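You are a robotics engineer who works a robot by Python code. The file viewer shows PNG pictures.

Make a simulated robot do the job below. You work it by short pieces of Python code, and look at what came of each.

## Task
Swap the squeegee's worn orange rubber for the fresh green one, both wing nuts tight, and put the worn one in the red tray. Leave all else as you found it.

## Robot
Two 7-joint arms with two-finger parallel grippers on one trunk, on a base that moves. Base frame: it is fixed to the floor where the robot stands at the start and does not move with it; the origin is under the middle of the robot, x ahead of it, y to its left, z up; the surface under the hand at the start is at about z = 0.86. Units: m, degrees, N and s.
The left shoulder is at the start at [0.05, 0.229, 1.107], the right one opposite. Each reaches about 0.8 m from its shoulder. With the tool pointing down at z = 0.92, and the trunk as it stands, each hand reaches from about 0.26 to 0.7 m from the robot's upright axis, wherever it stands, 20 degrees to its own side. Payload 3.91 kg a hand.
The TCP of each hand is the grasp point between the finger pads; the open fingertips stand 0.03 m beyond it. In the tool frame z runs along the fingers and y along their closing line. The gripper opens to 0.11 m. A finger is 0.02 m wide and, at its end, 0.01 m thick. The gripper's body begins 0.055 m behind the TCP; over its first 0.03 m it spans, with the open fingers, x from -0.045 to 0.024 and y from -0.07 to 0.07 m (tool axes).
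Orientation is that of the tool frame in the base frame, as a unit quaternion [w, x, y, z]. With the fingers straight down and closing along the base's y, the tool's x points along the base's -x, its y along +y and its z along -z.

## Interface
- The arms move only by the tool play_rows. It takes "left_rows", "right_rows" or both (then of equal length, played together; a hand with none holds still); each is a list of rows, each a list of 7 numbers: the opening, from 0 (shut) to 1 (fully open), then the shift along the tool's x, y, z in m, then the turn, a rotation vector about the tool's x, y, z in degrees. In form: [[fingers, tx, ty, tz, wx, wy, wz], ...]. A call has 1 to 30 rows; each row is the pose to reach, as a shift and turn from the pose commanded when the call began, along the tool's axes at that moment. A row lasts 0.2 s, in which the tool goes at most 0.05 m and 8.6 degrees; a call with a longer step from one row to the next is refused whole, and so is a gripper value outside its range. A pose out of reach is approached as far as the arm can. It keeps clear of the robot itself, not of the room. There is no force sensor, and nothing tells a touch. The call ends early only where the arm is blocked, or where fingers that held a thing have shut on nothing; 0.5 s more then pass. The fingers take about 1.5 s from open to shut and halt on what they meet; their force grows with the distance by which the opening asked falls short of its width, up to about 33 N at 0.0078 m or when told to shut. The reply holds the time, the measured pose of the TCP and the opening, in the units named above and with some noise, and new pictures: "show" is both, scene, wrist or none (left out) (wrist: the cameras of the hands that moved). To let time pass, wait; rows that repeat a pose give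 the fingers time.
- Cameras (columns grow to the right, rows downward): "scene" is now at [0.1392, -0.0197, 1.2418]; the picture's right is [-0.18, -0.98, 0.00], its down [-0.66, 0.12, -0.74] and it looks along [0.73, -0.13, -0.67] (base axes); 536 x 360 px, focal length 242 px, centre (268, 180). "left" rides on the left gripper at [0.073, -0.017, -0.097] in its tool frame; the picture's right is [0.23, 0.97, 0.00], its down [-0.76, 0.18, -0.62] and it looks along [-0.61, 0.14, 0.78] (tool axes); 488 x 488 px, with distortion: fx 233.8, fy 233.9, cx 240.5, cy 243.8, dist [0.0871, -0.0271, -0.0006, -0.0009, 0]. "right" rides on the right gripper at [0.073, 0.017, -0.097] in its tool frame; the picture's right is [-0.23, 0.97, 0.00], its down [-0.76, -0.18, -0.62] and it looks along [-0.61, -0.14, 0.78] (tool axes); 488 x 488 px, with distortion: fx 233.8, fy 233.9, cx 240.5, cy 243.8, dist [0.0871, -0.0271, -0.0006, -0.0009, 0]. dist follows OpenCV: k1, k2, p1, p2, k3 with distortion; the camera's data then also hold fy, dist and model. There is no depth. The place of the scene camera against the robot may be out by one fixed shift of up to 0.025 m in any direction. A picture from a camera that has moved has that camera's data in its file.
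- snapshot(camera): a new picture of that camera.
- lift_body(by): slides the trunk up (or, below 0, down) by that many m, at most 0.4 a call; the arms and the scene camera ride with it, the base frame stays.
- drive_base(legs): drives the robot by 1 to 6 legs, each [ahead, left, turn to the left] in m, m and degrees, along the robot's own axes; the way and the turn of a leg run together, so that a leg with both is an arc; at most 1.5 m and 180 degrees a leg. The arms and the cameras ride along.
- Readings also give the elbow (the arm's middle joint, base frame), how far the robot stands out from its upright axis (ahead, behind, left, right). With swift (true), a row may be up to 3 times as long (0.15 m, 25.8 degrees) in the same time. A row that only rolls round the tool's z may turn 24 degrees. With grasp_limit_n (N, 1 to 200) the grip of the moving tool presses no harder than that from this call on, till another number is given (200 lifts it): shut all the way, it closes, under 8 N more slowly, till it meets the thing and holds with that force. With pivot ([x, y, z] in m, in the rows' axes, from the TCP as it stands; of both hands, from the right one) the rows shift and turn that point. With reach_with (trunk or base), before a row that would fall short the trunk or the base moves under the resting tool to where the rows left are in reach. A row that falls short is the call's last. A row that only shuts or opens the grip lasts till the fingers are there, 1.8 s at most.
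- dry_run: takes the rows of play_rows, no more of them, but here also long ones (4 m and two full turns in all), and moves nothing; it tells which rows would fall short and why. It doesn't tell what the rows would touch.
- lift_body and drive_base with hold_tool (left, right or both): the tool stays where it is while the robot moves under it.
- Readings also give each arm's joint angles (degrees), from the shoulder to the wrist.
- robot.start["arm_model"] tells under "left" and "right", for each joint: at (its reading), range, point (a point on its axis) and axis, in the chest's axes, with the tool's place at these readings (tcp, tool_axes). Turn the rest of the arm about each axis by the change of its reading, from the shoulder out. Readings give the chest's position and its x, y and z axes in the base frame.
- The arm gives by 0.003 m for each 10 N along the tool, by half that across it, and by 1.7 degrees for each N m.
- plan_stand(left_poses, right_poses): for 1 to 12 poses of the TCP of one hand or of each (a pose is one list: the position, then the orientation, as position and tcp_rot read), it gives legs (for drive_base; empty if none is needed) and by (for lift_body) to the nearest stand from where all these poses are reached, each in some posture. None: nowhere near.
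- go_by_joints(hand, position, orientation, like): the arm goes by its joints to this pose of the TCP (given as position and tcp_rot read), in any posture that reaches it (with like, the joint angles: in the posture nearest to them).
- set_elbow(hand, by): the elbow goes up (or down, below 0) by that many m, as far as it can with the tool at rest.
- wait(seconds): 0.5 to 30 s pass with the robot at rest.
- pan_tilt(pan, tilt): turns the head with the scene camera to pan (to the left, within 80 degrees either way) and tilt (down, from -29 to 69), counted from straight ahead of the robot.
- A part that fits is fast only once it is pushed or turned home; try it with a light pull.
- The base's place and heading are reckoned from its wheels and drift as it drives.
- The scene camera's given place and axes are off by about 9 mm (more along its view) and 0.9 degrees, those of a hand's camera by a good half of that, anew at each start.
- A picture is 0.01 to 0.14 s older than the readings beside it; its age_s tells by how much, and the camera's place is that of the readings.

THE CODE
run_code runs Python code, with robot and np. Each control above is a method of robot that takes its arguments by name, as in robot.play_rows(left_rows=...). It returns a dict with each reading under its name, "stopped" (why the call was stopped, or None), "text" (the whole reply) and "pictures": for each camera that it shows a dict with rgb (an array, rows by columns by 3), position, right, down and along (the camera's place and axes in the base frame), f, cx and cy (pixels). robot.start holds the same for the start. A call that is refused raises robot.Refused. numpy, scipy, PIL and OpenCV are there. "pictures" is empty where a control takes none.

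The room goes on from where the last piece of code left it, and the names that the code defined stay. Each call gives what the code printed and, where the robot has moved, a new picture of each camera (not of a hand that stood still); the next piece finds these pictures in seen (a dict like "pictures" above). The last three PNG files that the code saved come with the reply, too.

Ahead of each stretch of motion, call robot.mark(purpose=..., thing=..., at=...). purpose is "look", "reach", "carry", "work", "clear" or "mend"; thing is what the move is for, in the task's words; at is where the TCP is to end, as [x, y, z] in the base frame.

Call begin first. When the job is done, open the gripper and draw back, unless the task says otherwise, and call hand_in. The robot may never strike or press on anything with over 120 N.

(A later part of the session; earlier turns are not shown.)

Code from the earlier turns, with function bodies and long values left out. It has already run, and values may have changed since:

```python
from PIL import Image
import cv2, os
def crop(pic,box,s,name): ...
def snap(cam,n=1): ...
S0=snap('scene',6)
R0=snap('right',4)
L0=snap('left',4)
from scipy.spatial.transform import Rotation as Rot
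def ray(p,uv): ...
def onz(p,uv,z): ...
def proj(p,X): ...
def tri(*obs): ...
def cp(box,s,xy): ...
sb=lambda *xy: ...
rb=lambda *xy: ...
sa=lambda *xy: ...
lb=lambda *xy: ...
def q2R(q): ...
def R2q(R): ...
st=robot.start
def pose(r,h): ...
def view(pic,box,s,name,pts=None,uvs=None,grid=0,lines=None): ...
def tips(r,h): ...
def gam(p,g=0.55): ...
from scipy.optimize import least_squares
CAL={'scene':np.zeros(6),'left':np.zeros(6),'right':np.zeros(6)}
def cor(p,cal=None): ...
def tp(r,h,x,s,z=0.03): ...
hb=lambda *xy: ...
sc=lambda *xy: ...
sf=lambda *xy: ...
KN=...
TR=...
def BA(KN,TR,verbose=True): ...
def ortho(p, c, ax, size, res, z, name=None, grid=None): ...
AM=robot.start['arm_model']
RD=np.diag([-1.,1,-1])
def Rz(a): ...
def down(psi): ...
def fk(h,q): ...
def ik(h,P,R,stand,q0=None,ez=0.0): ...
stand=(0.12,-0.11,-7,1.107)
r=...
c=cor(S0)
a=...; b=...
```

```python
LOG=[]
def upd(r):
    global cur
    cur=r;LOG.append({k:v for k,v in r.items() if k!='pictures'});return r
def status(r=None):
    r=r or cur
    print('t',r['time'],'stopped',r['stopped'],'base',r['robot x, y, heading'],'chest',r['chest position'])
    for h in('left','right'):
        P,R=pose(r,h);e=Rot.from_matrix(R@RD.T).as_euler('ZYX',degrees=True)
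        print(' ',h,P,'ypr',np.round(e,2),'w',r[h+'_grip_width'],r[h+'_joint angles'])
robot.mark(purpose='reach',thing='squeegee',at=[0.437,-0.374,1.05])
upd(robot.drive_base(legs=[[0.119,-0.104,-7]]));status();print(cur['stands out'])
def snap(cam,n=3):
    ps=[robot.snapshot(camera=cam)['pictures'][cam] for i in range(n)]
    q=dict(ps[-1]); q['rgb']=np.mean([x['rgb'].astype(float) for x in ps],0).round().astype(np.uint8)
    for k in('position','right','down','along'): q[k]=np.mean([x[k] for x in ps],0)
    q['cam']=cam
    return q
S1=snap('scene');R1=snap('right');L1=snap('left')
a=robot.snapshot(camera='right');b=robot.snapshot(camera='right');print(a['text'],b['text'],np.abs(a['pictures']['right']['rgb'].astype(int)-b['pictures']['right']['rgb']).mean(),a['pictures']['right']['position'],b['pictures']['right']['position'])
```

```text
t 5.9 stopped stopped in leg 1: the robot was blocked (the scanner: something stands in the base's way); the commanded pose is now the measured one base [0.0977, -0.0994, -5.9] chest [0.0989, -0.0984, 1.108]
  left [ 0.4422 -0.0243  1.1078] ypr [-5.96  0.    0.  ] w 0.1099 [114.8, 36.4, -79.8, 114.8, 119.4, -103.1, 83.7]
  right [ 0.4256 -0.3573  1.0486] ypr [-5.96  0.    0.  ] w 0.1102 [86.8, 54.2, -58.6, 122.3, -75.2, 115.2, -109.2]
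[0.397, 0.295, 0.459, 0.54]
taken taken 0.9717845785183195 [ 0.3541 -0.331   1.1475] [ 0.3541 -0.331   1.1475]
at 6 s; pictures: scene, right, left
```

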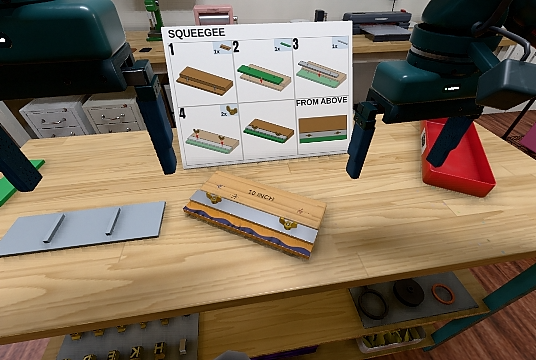

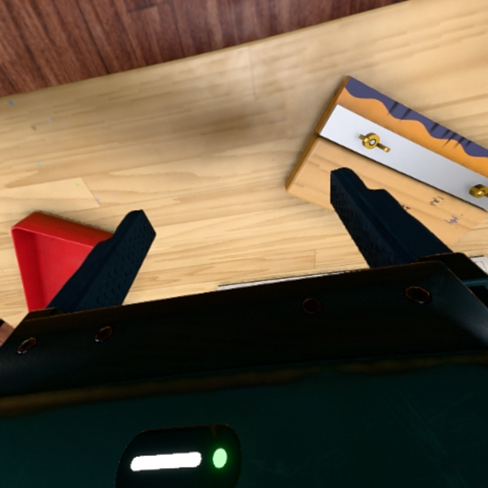

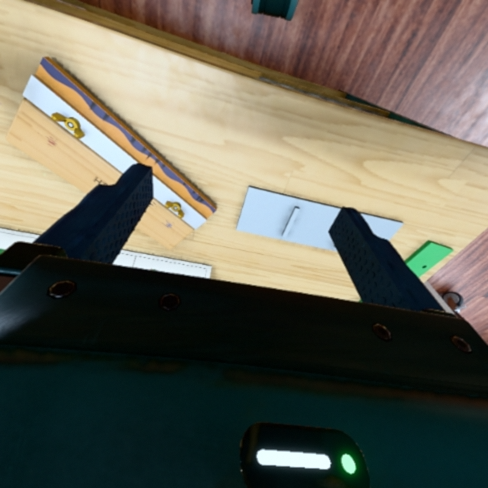

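```python
view(S1,(170,160,340,270),8,'a.png')
view(R1,(275,65,488,245),6,'b.png')
view(L1,(0,45,260,265),5.5,'c.png')
```

```text
at 6 s; pictures: a.png, b.png, c.png
```

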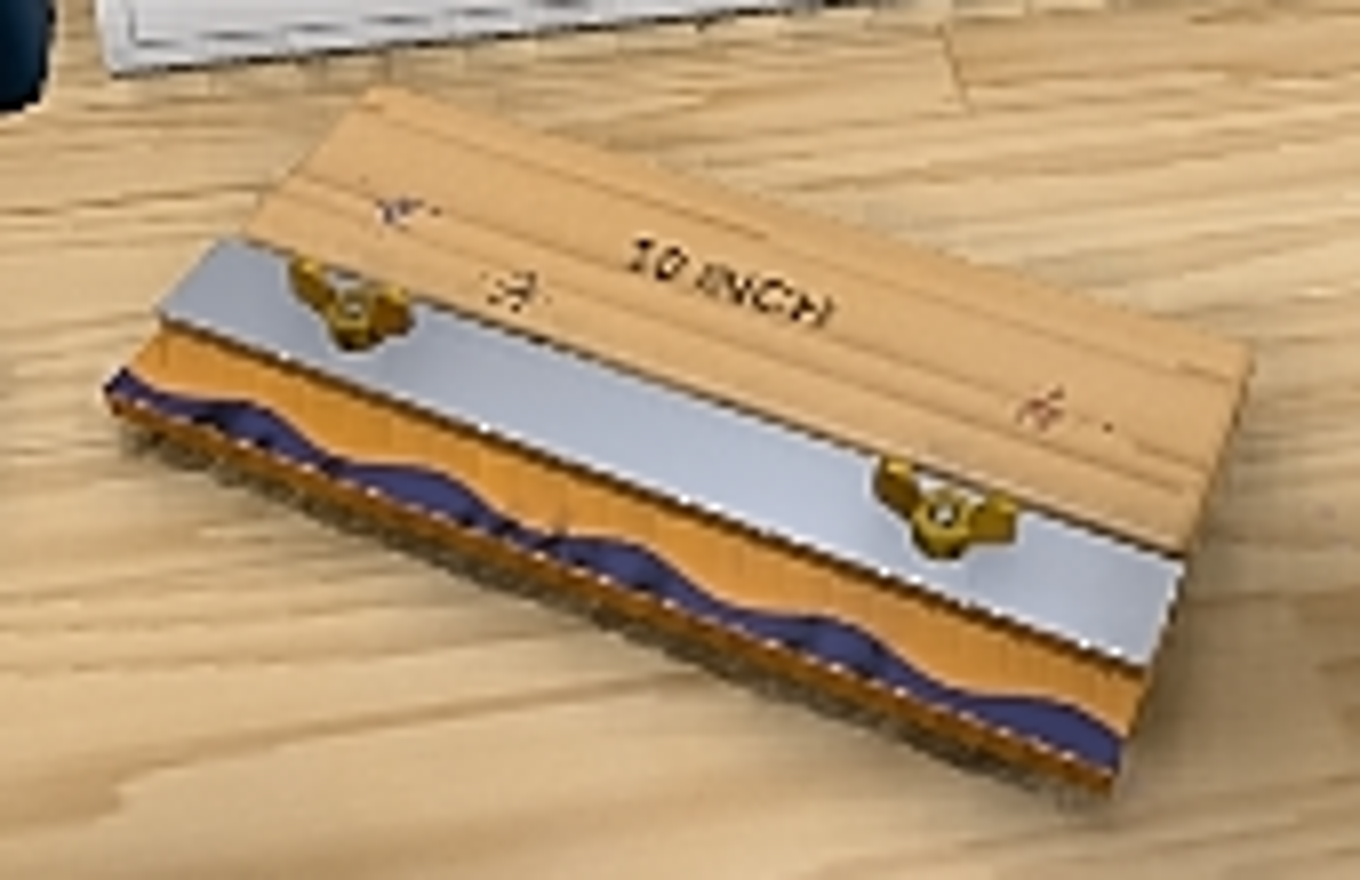

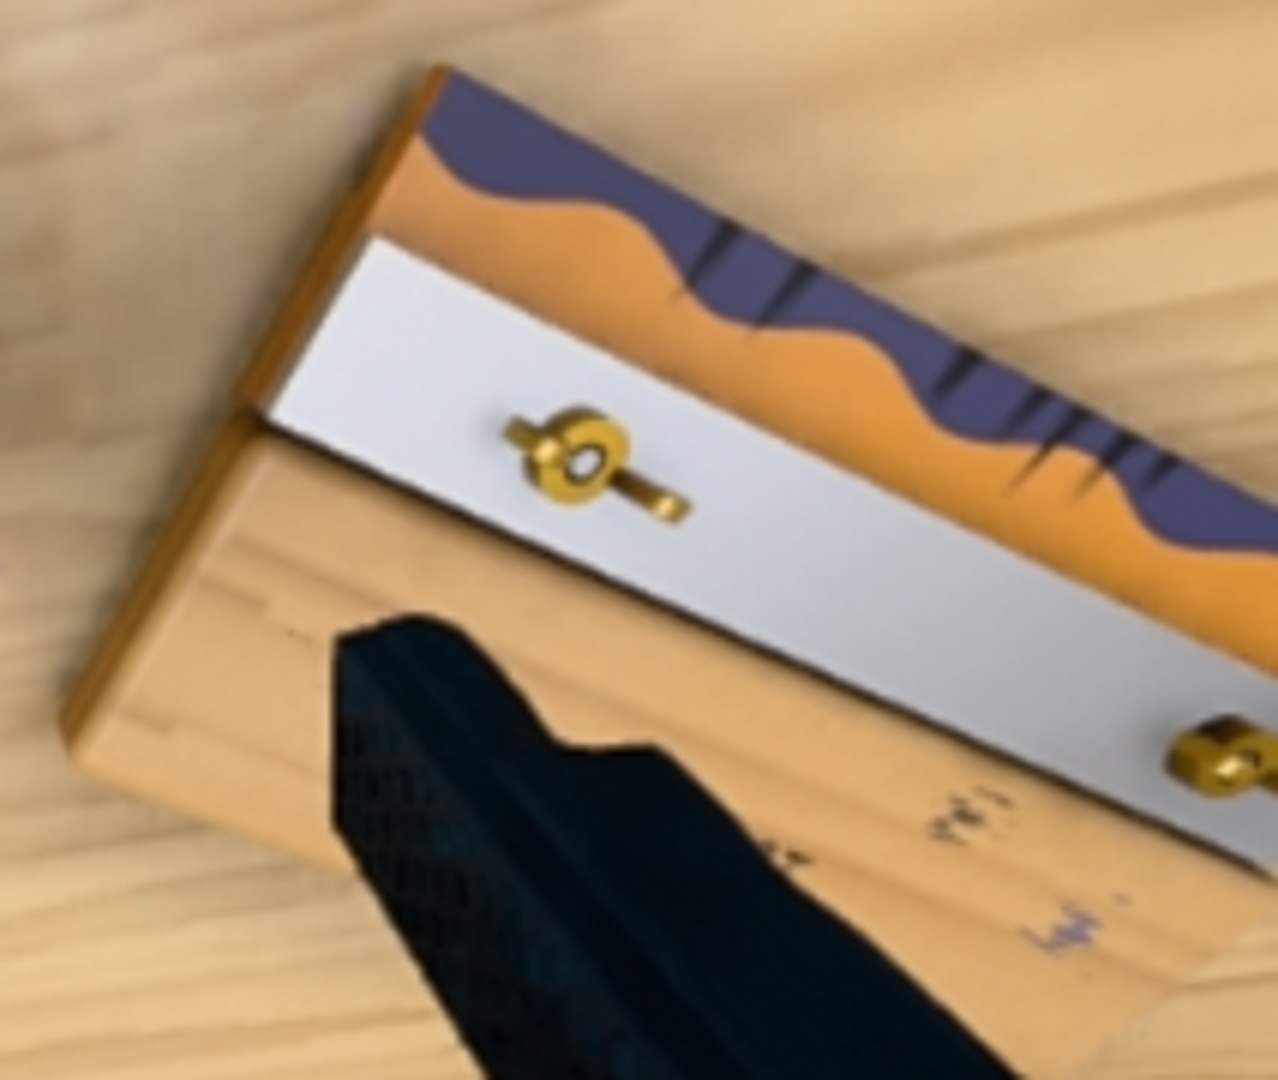

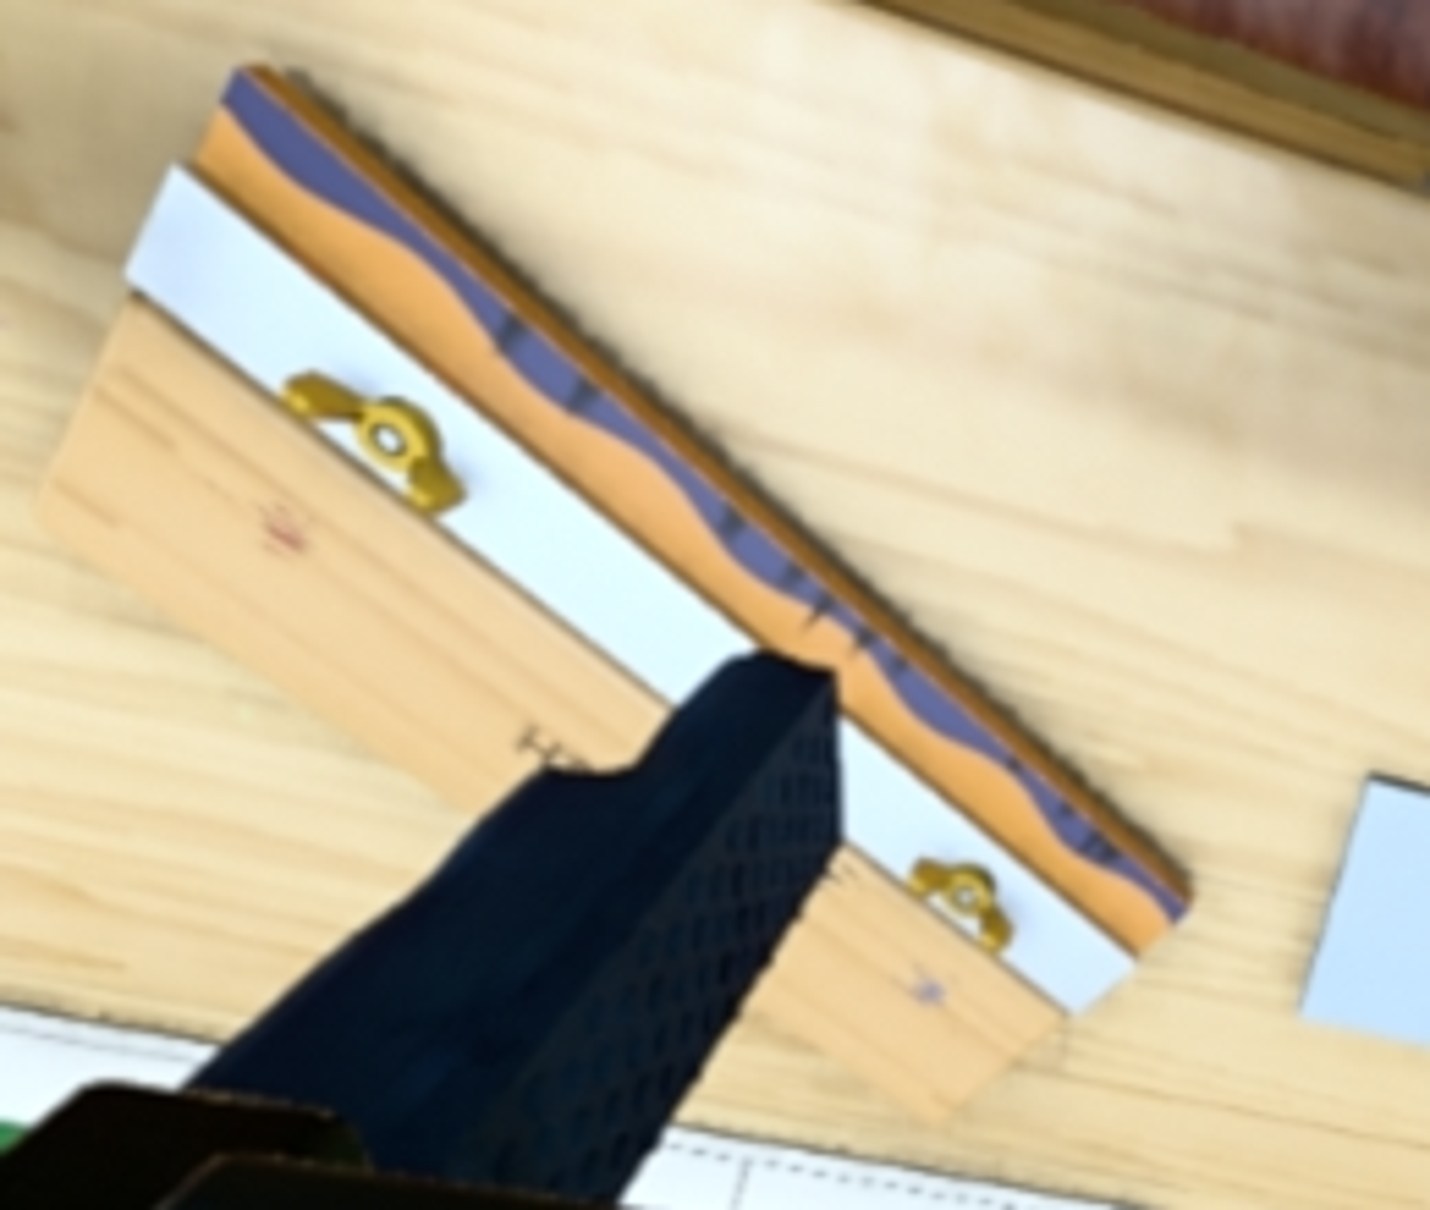

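```python
view(S1,(160,15,365,175),7,'a.png')
view(L1,(225,170,470,290),6,'b.png')
view(S1,(0,150,180,270),7,'c.png')
```

```text
at 6 s; pictures: a.png, b.png, c.png
```

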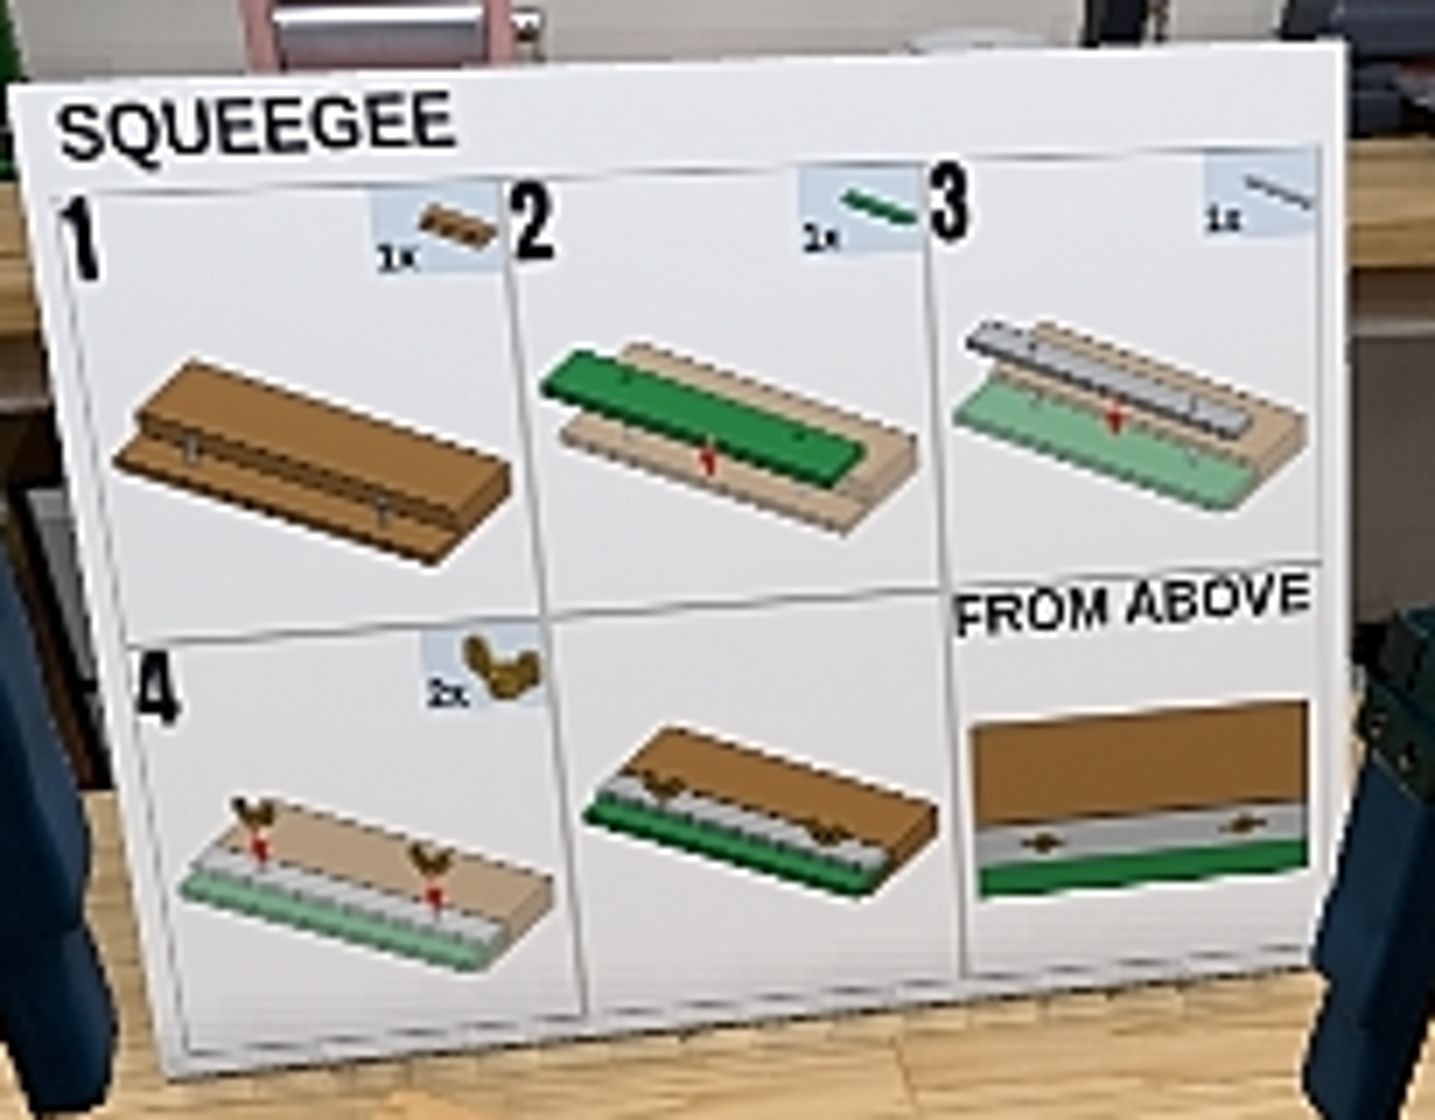

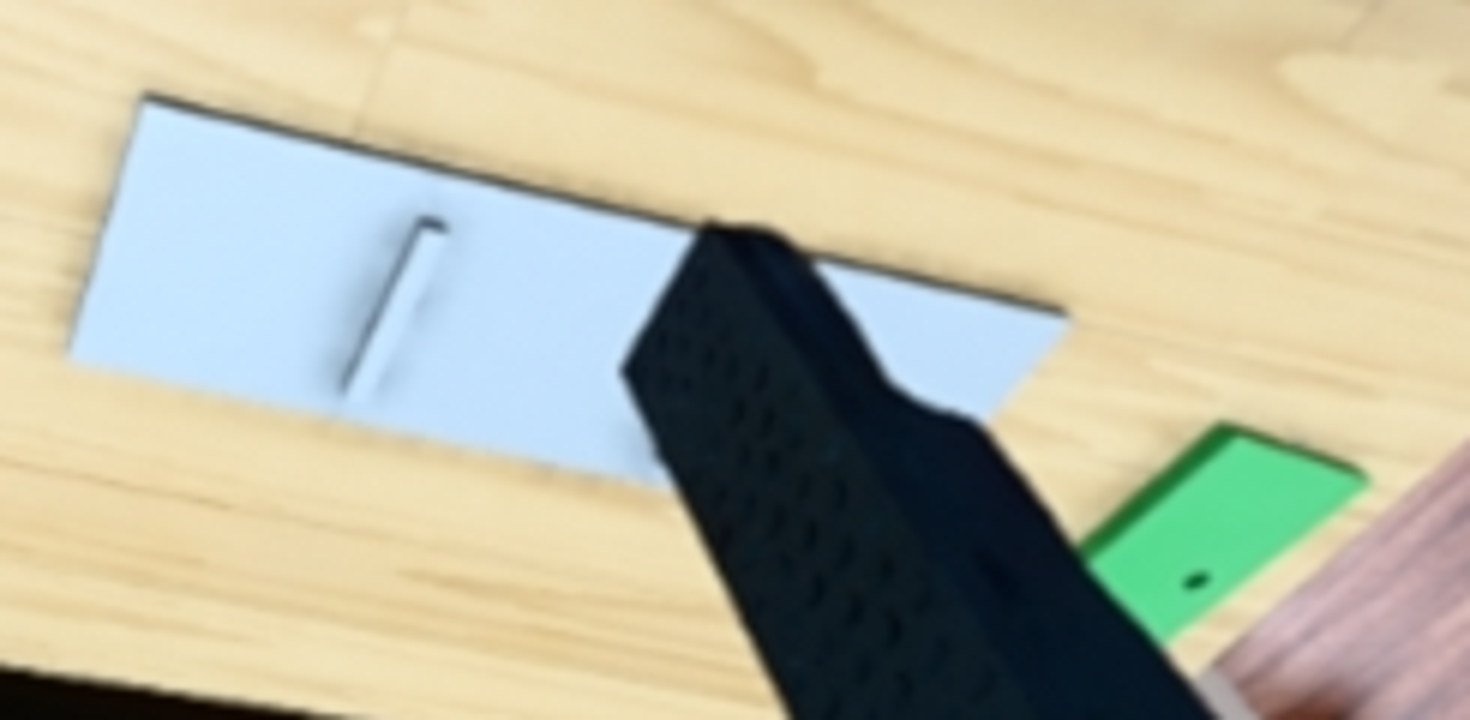

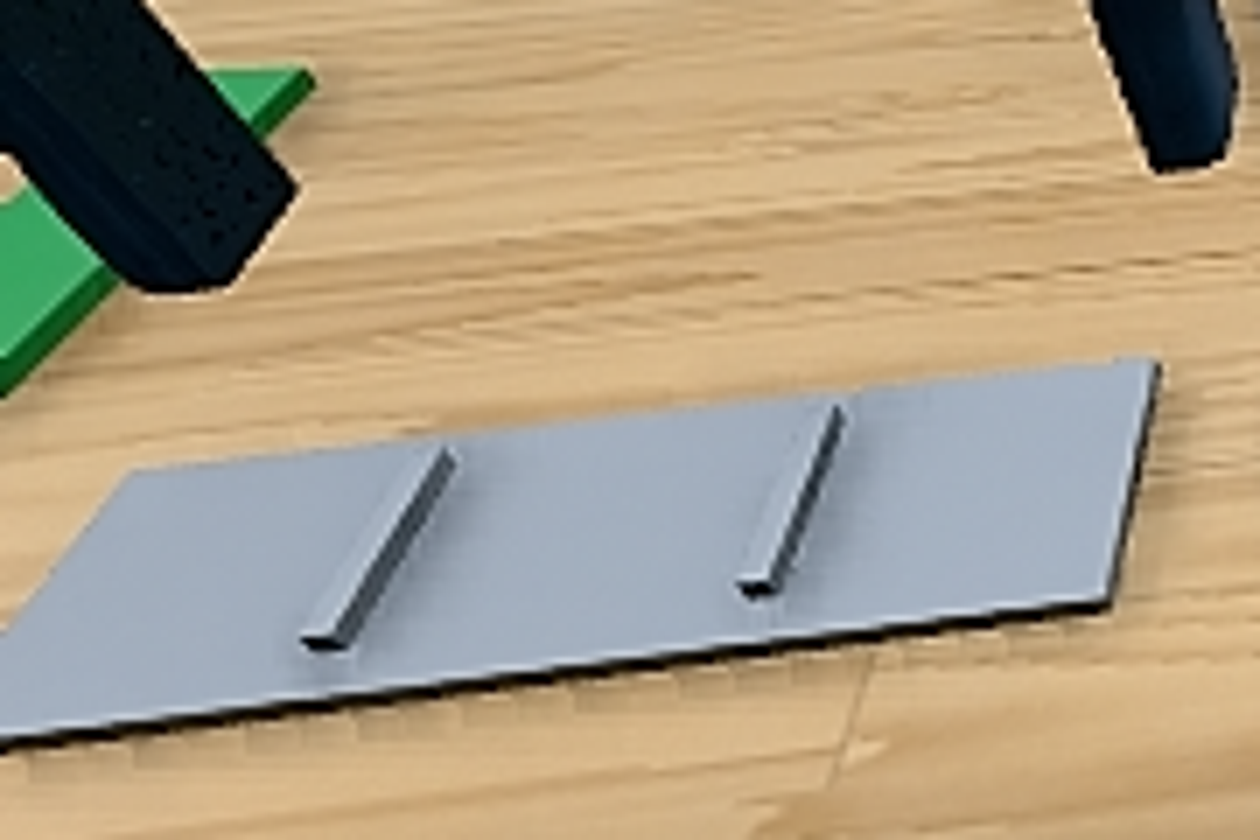

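```python
s1=lambda *xy:cp((170,160),8,xy); r1=lambda *xy:cp((275,65),6,xy); l1=lambda *xy:cp((0,45),5.5,xy); l1b=lambda *xy:cp((225,170),6,xy); s1c=lambda *xy:cp((0,150),7,xy)
for p in(S0,R0,L0): p['stand']=0
CAL['drift0']=np.zeros(3)
def cor(p,cal=None):
    cal=cal or CAL;c=cal[p['cam']]
    if '_M' not in p:
        M=np.stack([p['right'],p['down'],p['along']],1);U,_,Vt=np.linalg.svd(M);p['_M']=U@Vt
    M=p['_M']
    q=dict(p); pos=p['position']+M@c[:3]
    M2=M@cv2.Rodrigues(np.array(c[3:],float))[0]
    if 'stand' in p:
        d=cal['drift%d'%p['stand']];B=cv2.Rodrigues(np.array([0,0,d[2]],float))[0];pos=B@pos+[d[0],d[1],0];M2=B@M2
    q['position']=pos;q['right'],q['down'],q['along']=M2.T
    return q
def add(n,*o): TR.setdefault(n,[]).extend(o)
add('nutR',(S1,s1(943,514)),(R1,r1(585,462)),(L1,l1(387,440)))
add('nutL',(S1,s1(353,305)),(L1,l1(963,895)))
add('barRF',(S1,s1(1146,667)),(R1,r1(375,234)),(L1,l1(175,163)))
add('barRB',(S1,s1(1183,563)),(R1,r1(268,415)),(L1,l1(123,272)))
add('barLF',(S1,s1(158,315)),(L1,l1(1138,966)))
add('barLB',(S1,s1(229,233)),(L1,l1(1079,1015)))
add('woodRB',(S1,s1(1255,345)),(R1,r1(72,765)),(L1,l1(32,517)))
add('woodLB',(S1,s1(376,84)),(L1,l1(938,1122)))
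add('rubRF',(S1,s1(1115,775)),(R1,r1(452,66)),(L1,l1(239,65)))
add('rubLF',(S1,s1(102,388)),(L1,l1(1190,905)))
add('red',(S1,s1(1042,408)),(L1,l1(287,535)),(R0,rb(270,390)))
add('blue',(S1,s1(397,210)),(L1,l1(930,990)),(R1,r1(1078,930)),(S0,sb(280,148)))
add('blk',(S1,s1(520,292)),(R1,r1(965,818)),(R0,rb(660,512)))
add('plRF',(S1,s1c(1108,594)),(L1,l1b(145,101)))
add('plRB',(S1,s1c(1155,357)),(L1,l1b(68,357)))
add('plLF',(L1,l1b(1072,319)))
add('plLB',(S1,s1c(132,472)),(S0,sa(490,324)))
add('rib1',(S1,s1c(320,635)))
add('rib2',(S1,s1c(755,580)),(L1,l1b(434,230)))
add('gRF',(L1,l1b(1236,434)));add('gLF',(L1,l1b(1369,481)))
add('gh1',(L1,l1b(1196,581)),(S0,sa(219,341)))
add('gRB',(S1,s1c(304,68)),(S0,sa(543,87)))
for n in('joint3','joint','joint2'): TR.pop(n)
def BA(KN,TR,verbose=True):
    names=list(TR); cams=['scene','left','right']
    X0=[tri(*[(cor(p),uv) for p,uv in TR[n]])[0] for n in names]
    sig=np.array([.012]*3+[.012]*3+([.004]*3+[.007]*3)*2+[.004,.004,.007])
    def f(x):
        cal={c:x[6*i:6*i+6] for i,c in enumerate(cams)};cal['drift0']=x[18:21]; cache={}
        def C(p):
            if id(p) not in cache: cache[id(p)]=cor(p,cal)
            return cache[id(p)]
        r=[x[:21]/sig]
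        for p,uv,X in KN: r.append((proj(C(p),X)-uv)/1.5)
        for i,n in enumerate(names):
            for p,uv in TR[n]: r.append((proj(C(p),x[21+3*i:24+3*i])-uv)/0.4)
        return np.concatenate(r)
    s=least_squares(f,np.concatenate([CAL[c] for c in cams]+[CAL['drift0']]+X0),loss='soft_l1',x_scale=0.01)
    for i,c in enumerate(cams): CAL[c]=s.x[6*i:6*i+6]
    CAL['drift0']=s.x[18:21]
    PT={n:s.x[21+3*i:24+3*i] for i,n in enumerate(names)}
    if verbose:
        for c in cams: print(c,CAL[c][:3],np.degrees(CAL[c][3:]))
        print(CAL['drift0'])
        print(*[np.round(proj(cor(p),X)-uv,1) for p,uv,X in KN])
        for n in names: print(n,PT[n],*[np.round(proj(cor(p),PT[n])-uv,1) for p,uv in TR[n]])
    return PT
PT=BA(KN,TR)
c0=(PT['nutR']+PT['nutL'])/2;u=PT['barLF']-PT['barRF'];u[2]=0;u/=np.linalg.norm(u);v=np.array([u[1],-u[0],0])
print(c0,np.degrees(np.arctan2(u[1],u[0])))
for n in PT:
    if n[:3] in('nut','bar','woo','rub'): print(n,np.round([(PT[n]-c0)@u*1000,(PT[n]-c0)@v*1000,PT[n][2]*1000],1))
```

```text
scene [-0.0112  0.0119  0.0054] [-0.7088  0.6223  0.5139]
left [0.0009 0.002  0.0048] [-0.6135 -1.016   0.1002]
right [0.0041 0.0001 0.0032] [-0.5698 -0.0573 -0.936 ]
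[ 0.0024 -0.0012 -0.0021]
[ 0.2 -0.9] [-0.3  1.3] [-0.1 -0.7] [0.9 1. ] [ 0.3 -0.5] [-0.   1.6] [-0.2 -0.8] [-2.5  1.4] [ 0.2 -0.4] [-1.2  2. ] [-0.4  0.4] [0.4 1.3]
nutR [ 0.4686 -0.2284  0.8909] [ 0.2 -0.1] [ 0.4 -0.1] [ 0.2 -0.2] [-0.   0.2] [ 0.2 -0.3]
nutL [ 0.5669 -0.1151  0.8902] [0.3 0.1] [0.1 0.2] [0.4 0.3] [0.3 0.1]
barRF [ 0.4255 -0.2569  0.8821] [0.1 0. ] [0.3 0.3] [-0.2  0. ] [-0.2  0. ] [ 0.  -0.2]
barRB [ 0.4463 -0.2752  0.8828] [-0.2 -0.2] [-0.1 -0.1] [-0.1  0.1] [-0.  -0.1] [-0.1  0.1]
woodRB [ 0.5    -0.3189  0.881 ] [ 0.1 -1. ] [-0.3  0.2] [-0.7  0.2] [-0.1 -0.5] [0.1 0.1]
rubRF [ 0.4091 -0.2429  0.8752] [0.1 0.3] [-0.3 -0.3] [-0.5 -0.4] [0.1 0.1] [-0.1  0. ]
plRF [ 0.532  -0.006   0.8642] [-0.1  0.1] [-0.1 -0.1] [-0.2  0.2] [-0.2  0.3]
plRB [ 0.6146 -0.0173  0.864 ] [-0.1  0. ] [-0.1  0.1] [0.2 0. ] [ 0.2 -0. ]
plLF [0.5682 0.2589 0.8658] [0.4 0.1] [0.2 0.4] [ 0.  -0.1]
gRF [0.6017 0.3256 0.8659] [-0.7 -0. ] [-0.4 -0.1] [-0.1 -0. ]
gLF [0.615  0.3751 0.8642] [ 0.2 -0. ] [0.3 0.2] [-0.  -0.2]
rib1 [0.5679 0.1737 0.8745] [0.1 0.1] [ 0.  -0.1] [-0.1 -0.2]
rib2 [0.5557 0.0758 0.8727] [-0.1  0.1] [-0.2 -0.1] [ 0.2 -0. ] [0.2 0.1]
matLF [0.475  0.3656 0.465 ] [-0.2  0.1] [-0.4  0.1]
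barLF [ 0.5929 -0.068   0.8769] [ 0.2 -0.5] [ 0.3 -0.2]
barLB [ 0.6133 -0.0866  0.8783] [-0.2  0.4] [-0.2  0.2]
woodLB [ 0.6597 -0.1317  0.8808] [ 0.  -0.1] [ 0. -0.]
rubLF [ 0.5688 -0.0537  0.8794] [-0.  0.] [-0.  0.]
red [ 0.4957 -0.2635  0.882 ] [0.2 0.2] [ 0. -0.] [0.1 0.2]
blue [ 0.6044 -0.1292  0.8839] [-0.2 -0. ] [-0.  -0.2] [-0.1  0. ] [-0.  -0.1]
blk [ 0.5679 -0.1547  0.8836] [ 0.2 -0.5] [-0.1 -0. ] [ 0.3 -0.2]
plLB [0.6509 0.2487 0.8649] [-0. -0.] [0. 0.]
gh1 [0.6607 0.3513 0.8644] [0. 0.] [0. 0.]
gRB [0.8433 0.2683 0.8652] [-0.  -0.1] [0.  0.1]
[ 0.5178 -0.1717  0.8905] 48.45960464629531
nutR [-75.    0.8 890.9]
nutL [ 75.   -0.8 890.2]
barRF [-124.9  -12.5  882.1]
barRB [-124.8   15.2  882.8]
woodRB [-121.9   84.3  881. ]
rubRF [-125.3  -34.2  875.2]
barLF [127.4 -12.5 876.9]
barLB [127.1  15.  878.3]
woodLB [124.1  79.7 880.8]
rubLF [122.2 -40.1 879.4]
at 6 s; pictures: none, as the robot has not moved
```

```python
ims=[ortho(cor(p),c0[:2]+v[:2]*0.015,49-180,(0.30,0.13),0.0002,0.882,None,0.025) for p in (S1,R1,L1)]
for im,n in zip(ims,'abc'): Image.fromarray(im).save(n+'.png')
for n,o in dict(wR1=[(S1,s1(895,463)),(R1,r1(668,510)),(L1,l1(425,497))],wR2=[(S1,s1(1000,503)),(R1,r1(545,452)),(L1,l1(295,400))],wL1=[(S1,s1(303,266)),(L1,l1(992,942))],wL2=[(S1,s1(396,296)),(L1,l1(920,885)),(R1,r1(1225,772))]).items():
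    X,e=tri(*[(cor(p),uv) for p,uv in o]);print(n,np.round([(X-c0)@u*1000,(X-c0)@v*1000,X[2]*1000],1),e)
```

```text
wR1 [-62.8   0.9 900.4] [array([-0.1,  0.3]), array([0. , 0.1]), array([-0.4,  0.2])]
wR2 [-87.2   1.2 900.5] [array([ 0.3, -0.1]), array([0.2, 0.1]), array([ 0.4, -0. ])]
wL1 [ 86.6  -2.4 901.4] [array([ 0.1, -0.2]), array([ 0.3, -0.2])]
wL2 [ 63.1  -0.2 899.1] [array([-0.2, -0.1]), array([-0.1, -0.1]), array([-0.2, -0.1])]
at 6 s; pictures: a.png, b.png, c.png
```

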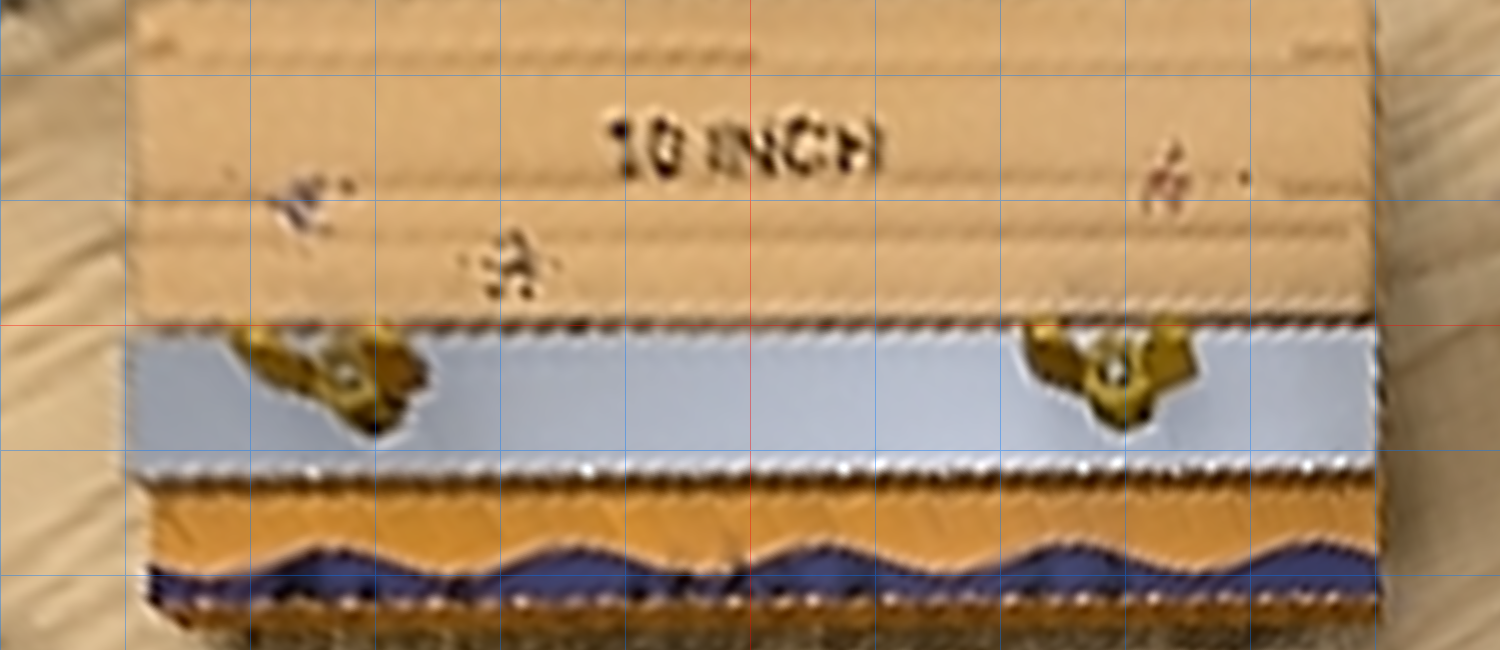

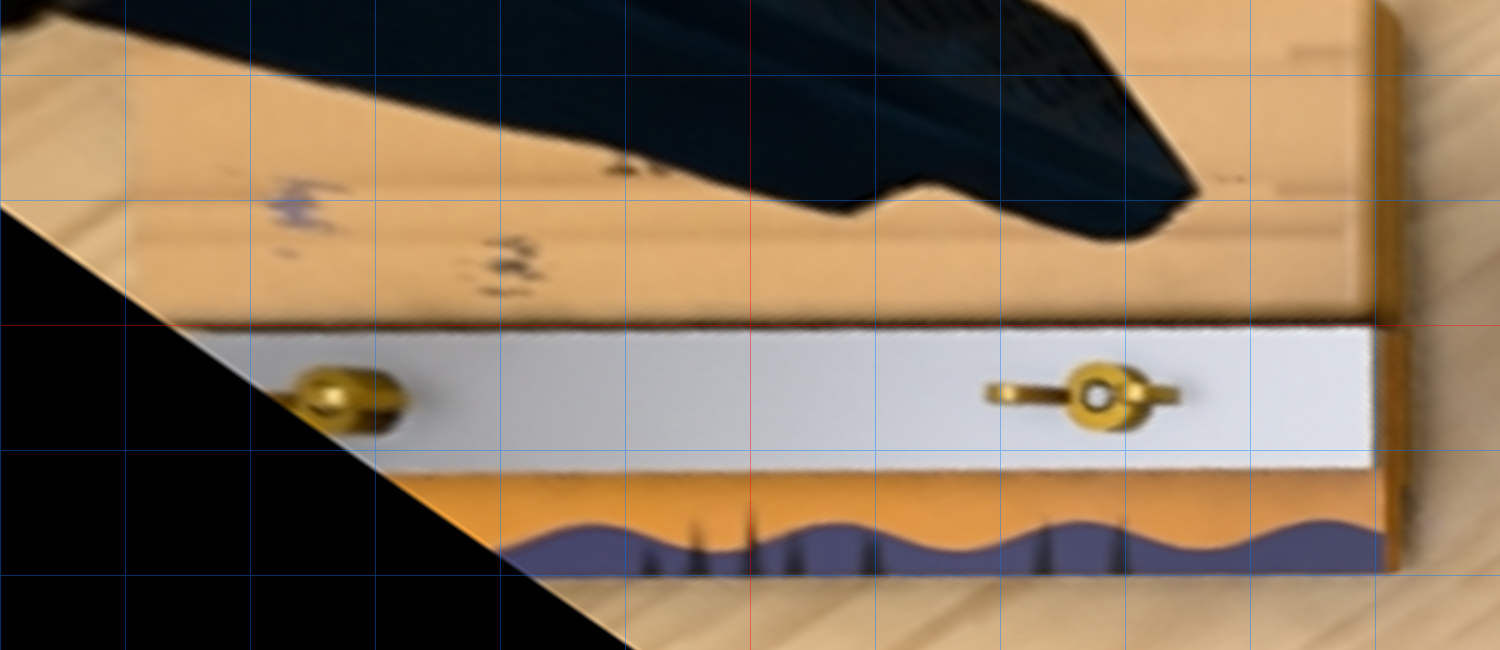

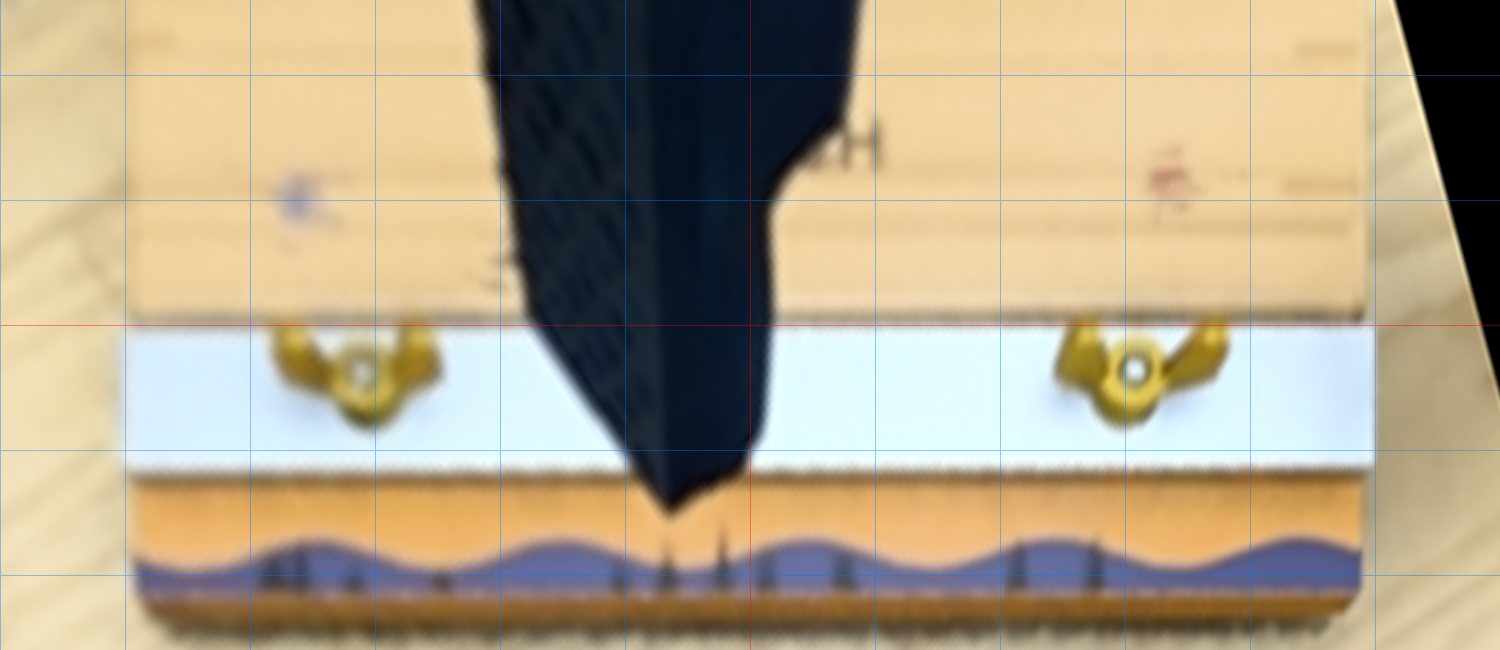

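```python
from scipy.interpolate import PchipInterpolator
from scipy.spatial.transform import Slerp
print('sign top',tri((cor(S0),sf(600,40)),(cor(S1),cp((160,15),7,(8,87)))))
CMD={h:pose(cur,h) for h in('left','right')};GR={'left':1.0,'right':1.0}
SQ=dict(c=np.array([0.5178,-0.1717]),a=49.0)
def sq(uu,vv,z):
    a=np.radians(SQ['a']);return np.array([SQ['c'][0]+uu*np.cos(a)+vv*np.sin(a),SQ['c'][1]+uu*np.sin(a)-vv*np.cos(a),z])
def U(): a=np.radians(SQ['a']);return np.array([np.cos(a),np.sin(a),0])
def V(): a=np.radians(SQ['a']);return np.array([np.sin(a),-np.cos(a),0])
Z=np.array([0,0,1.])
def lean(d,ang):  # wrist leans toward horizontal direction d
    return Rot.from_rotvec(np.cross(Z,d)*np.radians(ang)).as_matrix()
def at(tip,R,off=(0,0,0.03)): return np.array(tip)-R@np.array(off)
def dense(h,wps,N=400):
    W=[(CMD[h][0],CMD[h][1],GR[h])]+list(wps)
    P=np.array([w[0] for w in W]);Rs=Rot.from_matrix([w[1] for w in W]);G=np.array([w[2] for w in W])
    d=[max(np.linalg.norm(P[i+1]-P[i])/0.04,np.degrees((Rs[i].inv()*Rs[i+1]).magnitude())/8,0.05) for i in range(len(W)-1)]
    d=[x**0.75 for x in d]
    s=np.concatenate([[0],np.cumsum(d)]);s/=s[-1]
    return PchipInterpolator(s,P),Slerp(s,Rs),lambda t:np.interp(t,s,G)
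def ease(n,e=0.2):
    t=np.linspace(0,1,1001);vv=np.minimum(1,np.minimum(t/e,(1-t)/e)*0.85+0.15);c=np.concatenate([[0],np.cumsum((vv[1:]+vv[:-1])/2)]);c/=c[-1]
    return np.clip(np.interp(np.arange(0,n+1)/n,t,c),0,1)
def plan(vmax=0.04,wmax=8.3,nmin=2,**hands):
    D={h:dense(h,w) for h,w in hands.items()}
    T={}
    for h,(p,r,g) in D.items():
        t=np.linspace(0,1,401);Pp=p(t);Rr=r(t)
        c=np.maximum(np.linalg.norm(np.diff(Pp,axis=0),axis=1)/vmax,np.degrees((Rr[:-1].inv()*Rr[1:]).magnitude())/wmax)
        c=np.maximum(c,0.6*c.mean())+1e-9;c=np.concatenate([[0],np.cumsum(c)]);T[h]=(c/c[-1],t)
    for n in range(nmin,120):
        out={};ok=True
        for h,(p,r,g) in D.items():
            t=np.interp(ease(n),*T[h]);Pp=p(t);Rr=r(t)
            if np.linalg.norm(np.diff(Pp,axis=0),axis=1).max()>vmax or np.degrees((Rr[:-1].inv()*Rr[1:]).magnitude()).max()>wmax: ok=False;break
            out[h]=[(Pp[i],Rr[i].as_matrix(),float(g(t[i]))) for i in range(1,n+1)]
        if ok: return out
def torows(h,seq):
    P0,R0_=CMD[h]
    return [[float(np.clip(g,0,1))]+[float(x) for x in R0_.T@(P-P0)]+[float(x) for x in Rot.from_matrix(R0_.T@R).as_rotvec(degrees=True)] for P,R,g in seq]
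def play(seqs,quiet=False,**kw):
    n=len(next(iter(seqs.values())))
    for i in range(0,n,30):
        part={h:s[i:i+30] for h,s in seqs.items()}
        r=upd(robot.play_rows(**{h+'_rows':torows(h,s) for h,s in part.items()},**kw))
        for h,s in part.items(): CMD[h]=(np.array(s[-1][0]),np.array(s[-1][1]));GR[h]=s[-1][2]
        LOG[-1]['cmd']=dict(CMD)
        if r['stopped']:
            print('STOPPED',r['text']);raise RuntimeError('stopped')
    if not quiet: rep()
    return r
def err(h,r=None):
    P,R=pose(r or cur,h);return (P-CMD[h][0])*1000,Rot.from_matrix(R@CMD[h][1].T).as_rotvec(degrees=True)
def rep():
    print('t',cur['time'],'chest',cur['chest position'],[l for l in cur['text'].split('\n') if ':' not in l or 'short' in l or 'row' in l])
    for h in('left','right'):
        e,a=err(h);print(' ',h,np.array(cur[h+'_position']),'err mm',np.round(e,1),'deg',np.round(a,2),'w',cur[h+'_grip_width'],cur[h+'_joint angles'])
def go(vmax=0.04,wmax=8.3,nmin=2,quiet=False,kw={},**hands): return play(plan(vmax,wmax,nmin,**hands),quiet,**kw)
def dry(seqs): print(robot.dry_run(**{h+'_rows':torows(h,s) for h,s in seqs.items()})['text'])
def W(w): return w/0.11
RhL=lean(U(),12)@down(SQ['a']-180)
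pl=plan(left=[(at(sq(.105,.05,.912),RhL),RhL,W(.03))],right=[(sq(-.075,0,.958),down(SQ['a']-180),W(.044))])
print(len(pl['left']));dry(pl)
dry({'left':[(np.array([0.72,0.315,0.95]),down(-13),1),(np.array([0.72,0.315,0.892]),down(-13),1)],'right':[(np.array([0.58,-0.70,0.97]),down(-39),1),(np.array([0.58,-0.70,0.897]),down(-39),1)]})
```

```text
sign top (array([ 0.8615, -0.0785,  1.1214]), [array([-0., -0.]), array([0., 0.])])
19
every row is in reach
every row is in reach
at 6 s; pictures: scene
```

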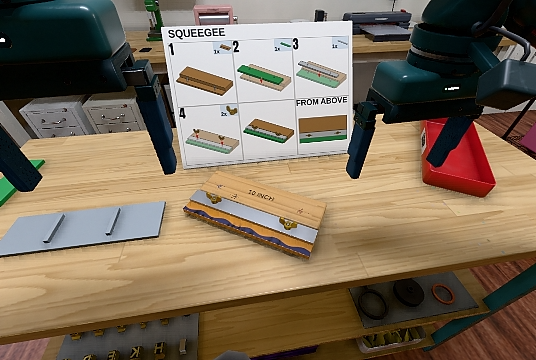

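```python
def mark(p,t,P): robot.mark(purpose=p,thing=t,at=[round(float(x),4) for x in P])
mark('reach','right wing nut',sq(-.075,0,.922))
play(pl)
def snaps(n=3):
    o=[snap(c,n) for c in('scene','right','left')]
    for p in o: p['rd']=LOG[-1]
    return o
S2,R2,L2=snaps()
view(R2,(90,60,400,310),4.5,'a.png',[PT['nutR'],PT['barRF'],PT['barRB'],PT['rubRF'],PT['red']][:0] or None)
view(L2,(90,60,400,310),4.5,'b.png')
for n in('nutR','barRF','barRB','rubRF','red'): print(n,(proj(cor(R2),PT[n])+.5-[90,60])*4.5)
for n in('nutL','barLF','barLB','rubLF','blue'): print(n,(proj(cor(L2),PT[n])+.5-[90,60])*4.5)
```

```text
t 10.1 chest [0.0989, -0.0985, 1.1083] []
  left [ 0.6296 -0.1221  0.94  ] err mm [ 1.1 -1.5 -1.3] deg [-0.22  0.01 -0.03] w 0.0296 [86.6, 14.9, -80.5, 67.7, 95.3, -92.9, -71.9]
  right [ 0.4686 -0.2274  0.9587] err mm [0.  0.9 0.7] deg [ 0.21  0.1  -0.07] w 0.0437 [97.7, 33.5, -90.7, 114.9, -82.5, 90.5, 26.4]
nutR [664.8521 545.4222]
barRF [654.5048 769.837 ]
barRB [790.9598 749.1438]
rubRF [555.5738 768.4324]
red [929.6085 518.758 ]
nutL [354.7367 626.7845]
barLF [269.8355 218.559 ]
barLB [489.7552 287.0501]
rubLF [ 31.9199 207.403 ]
blue [604.3776 582.1668]
at 10 s; pictures: scene, right, left, a.png, b.png
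```

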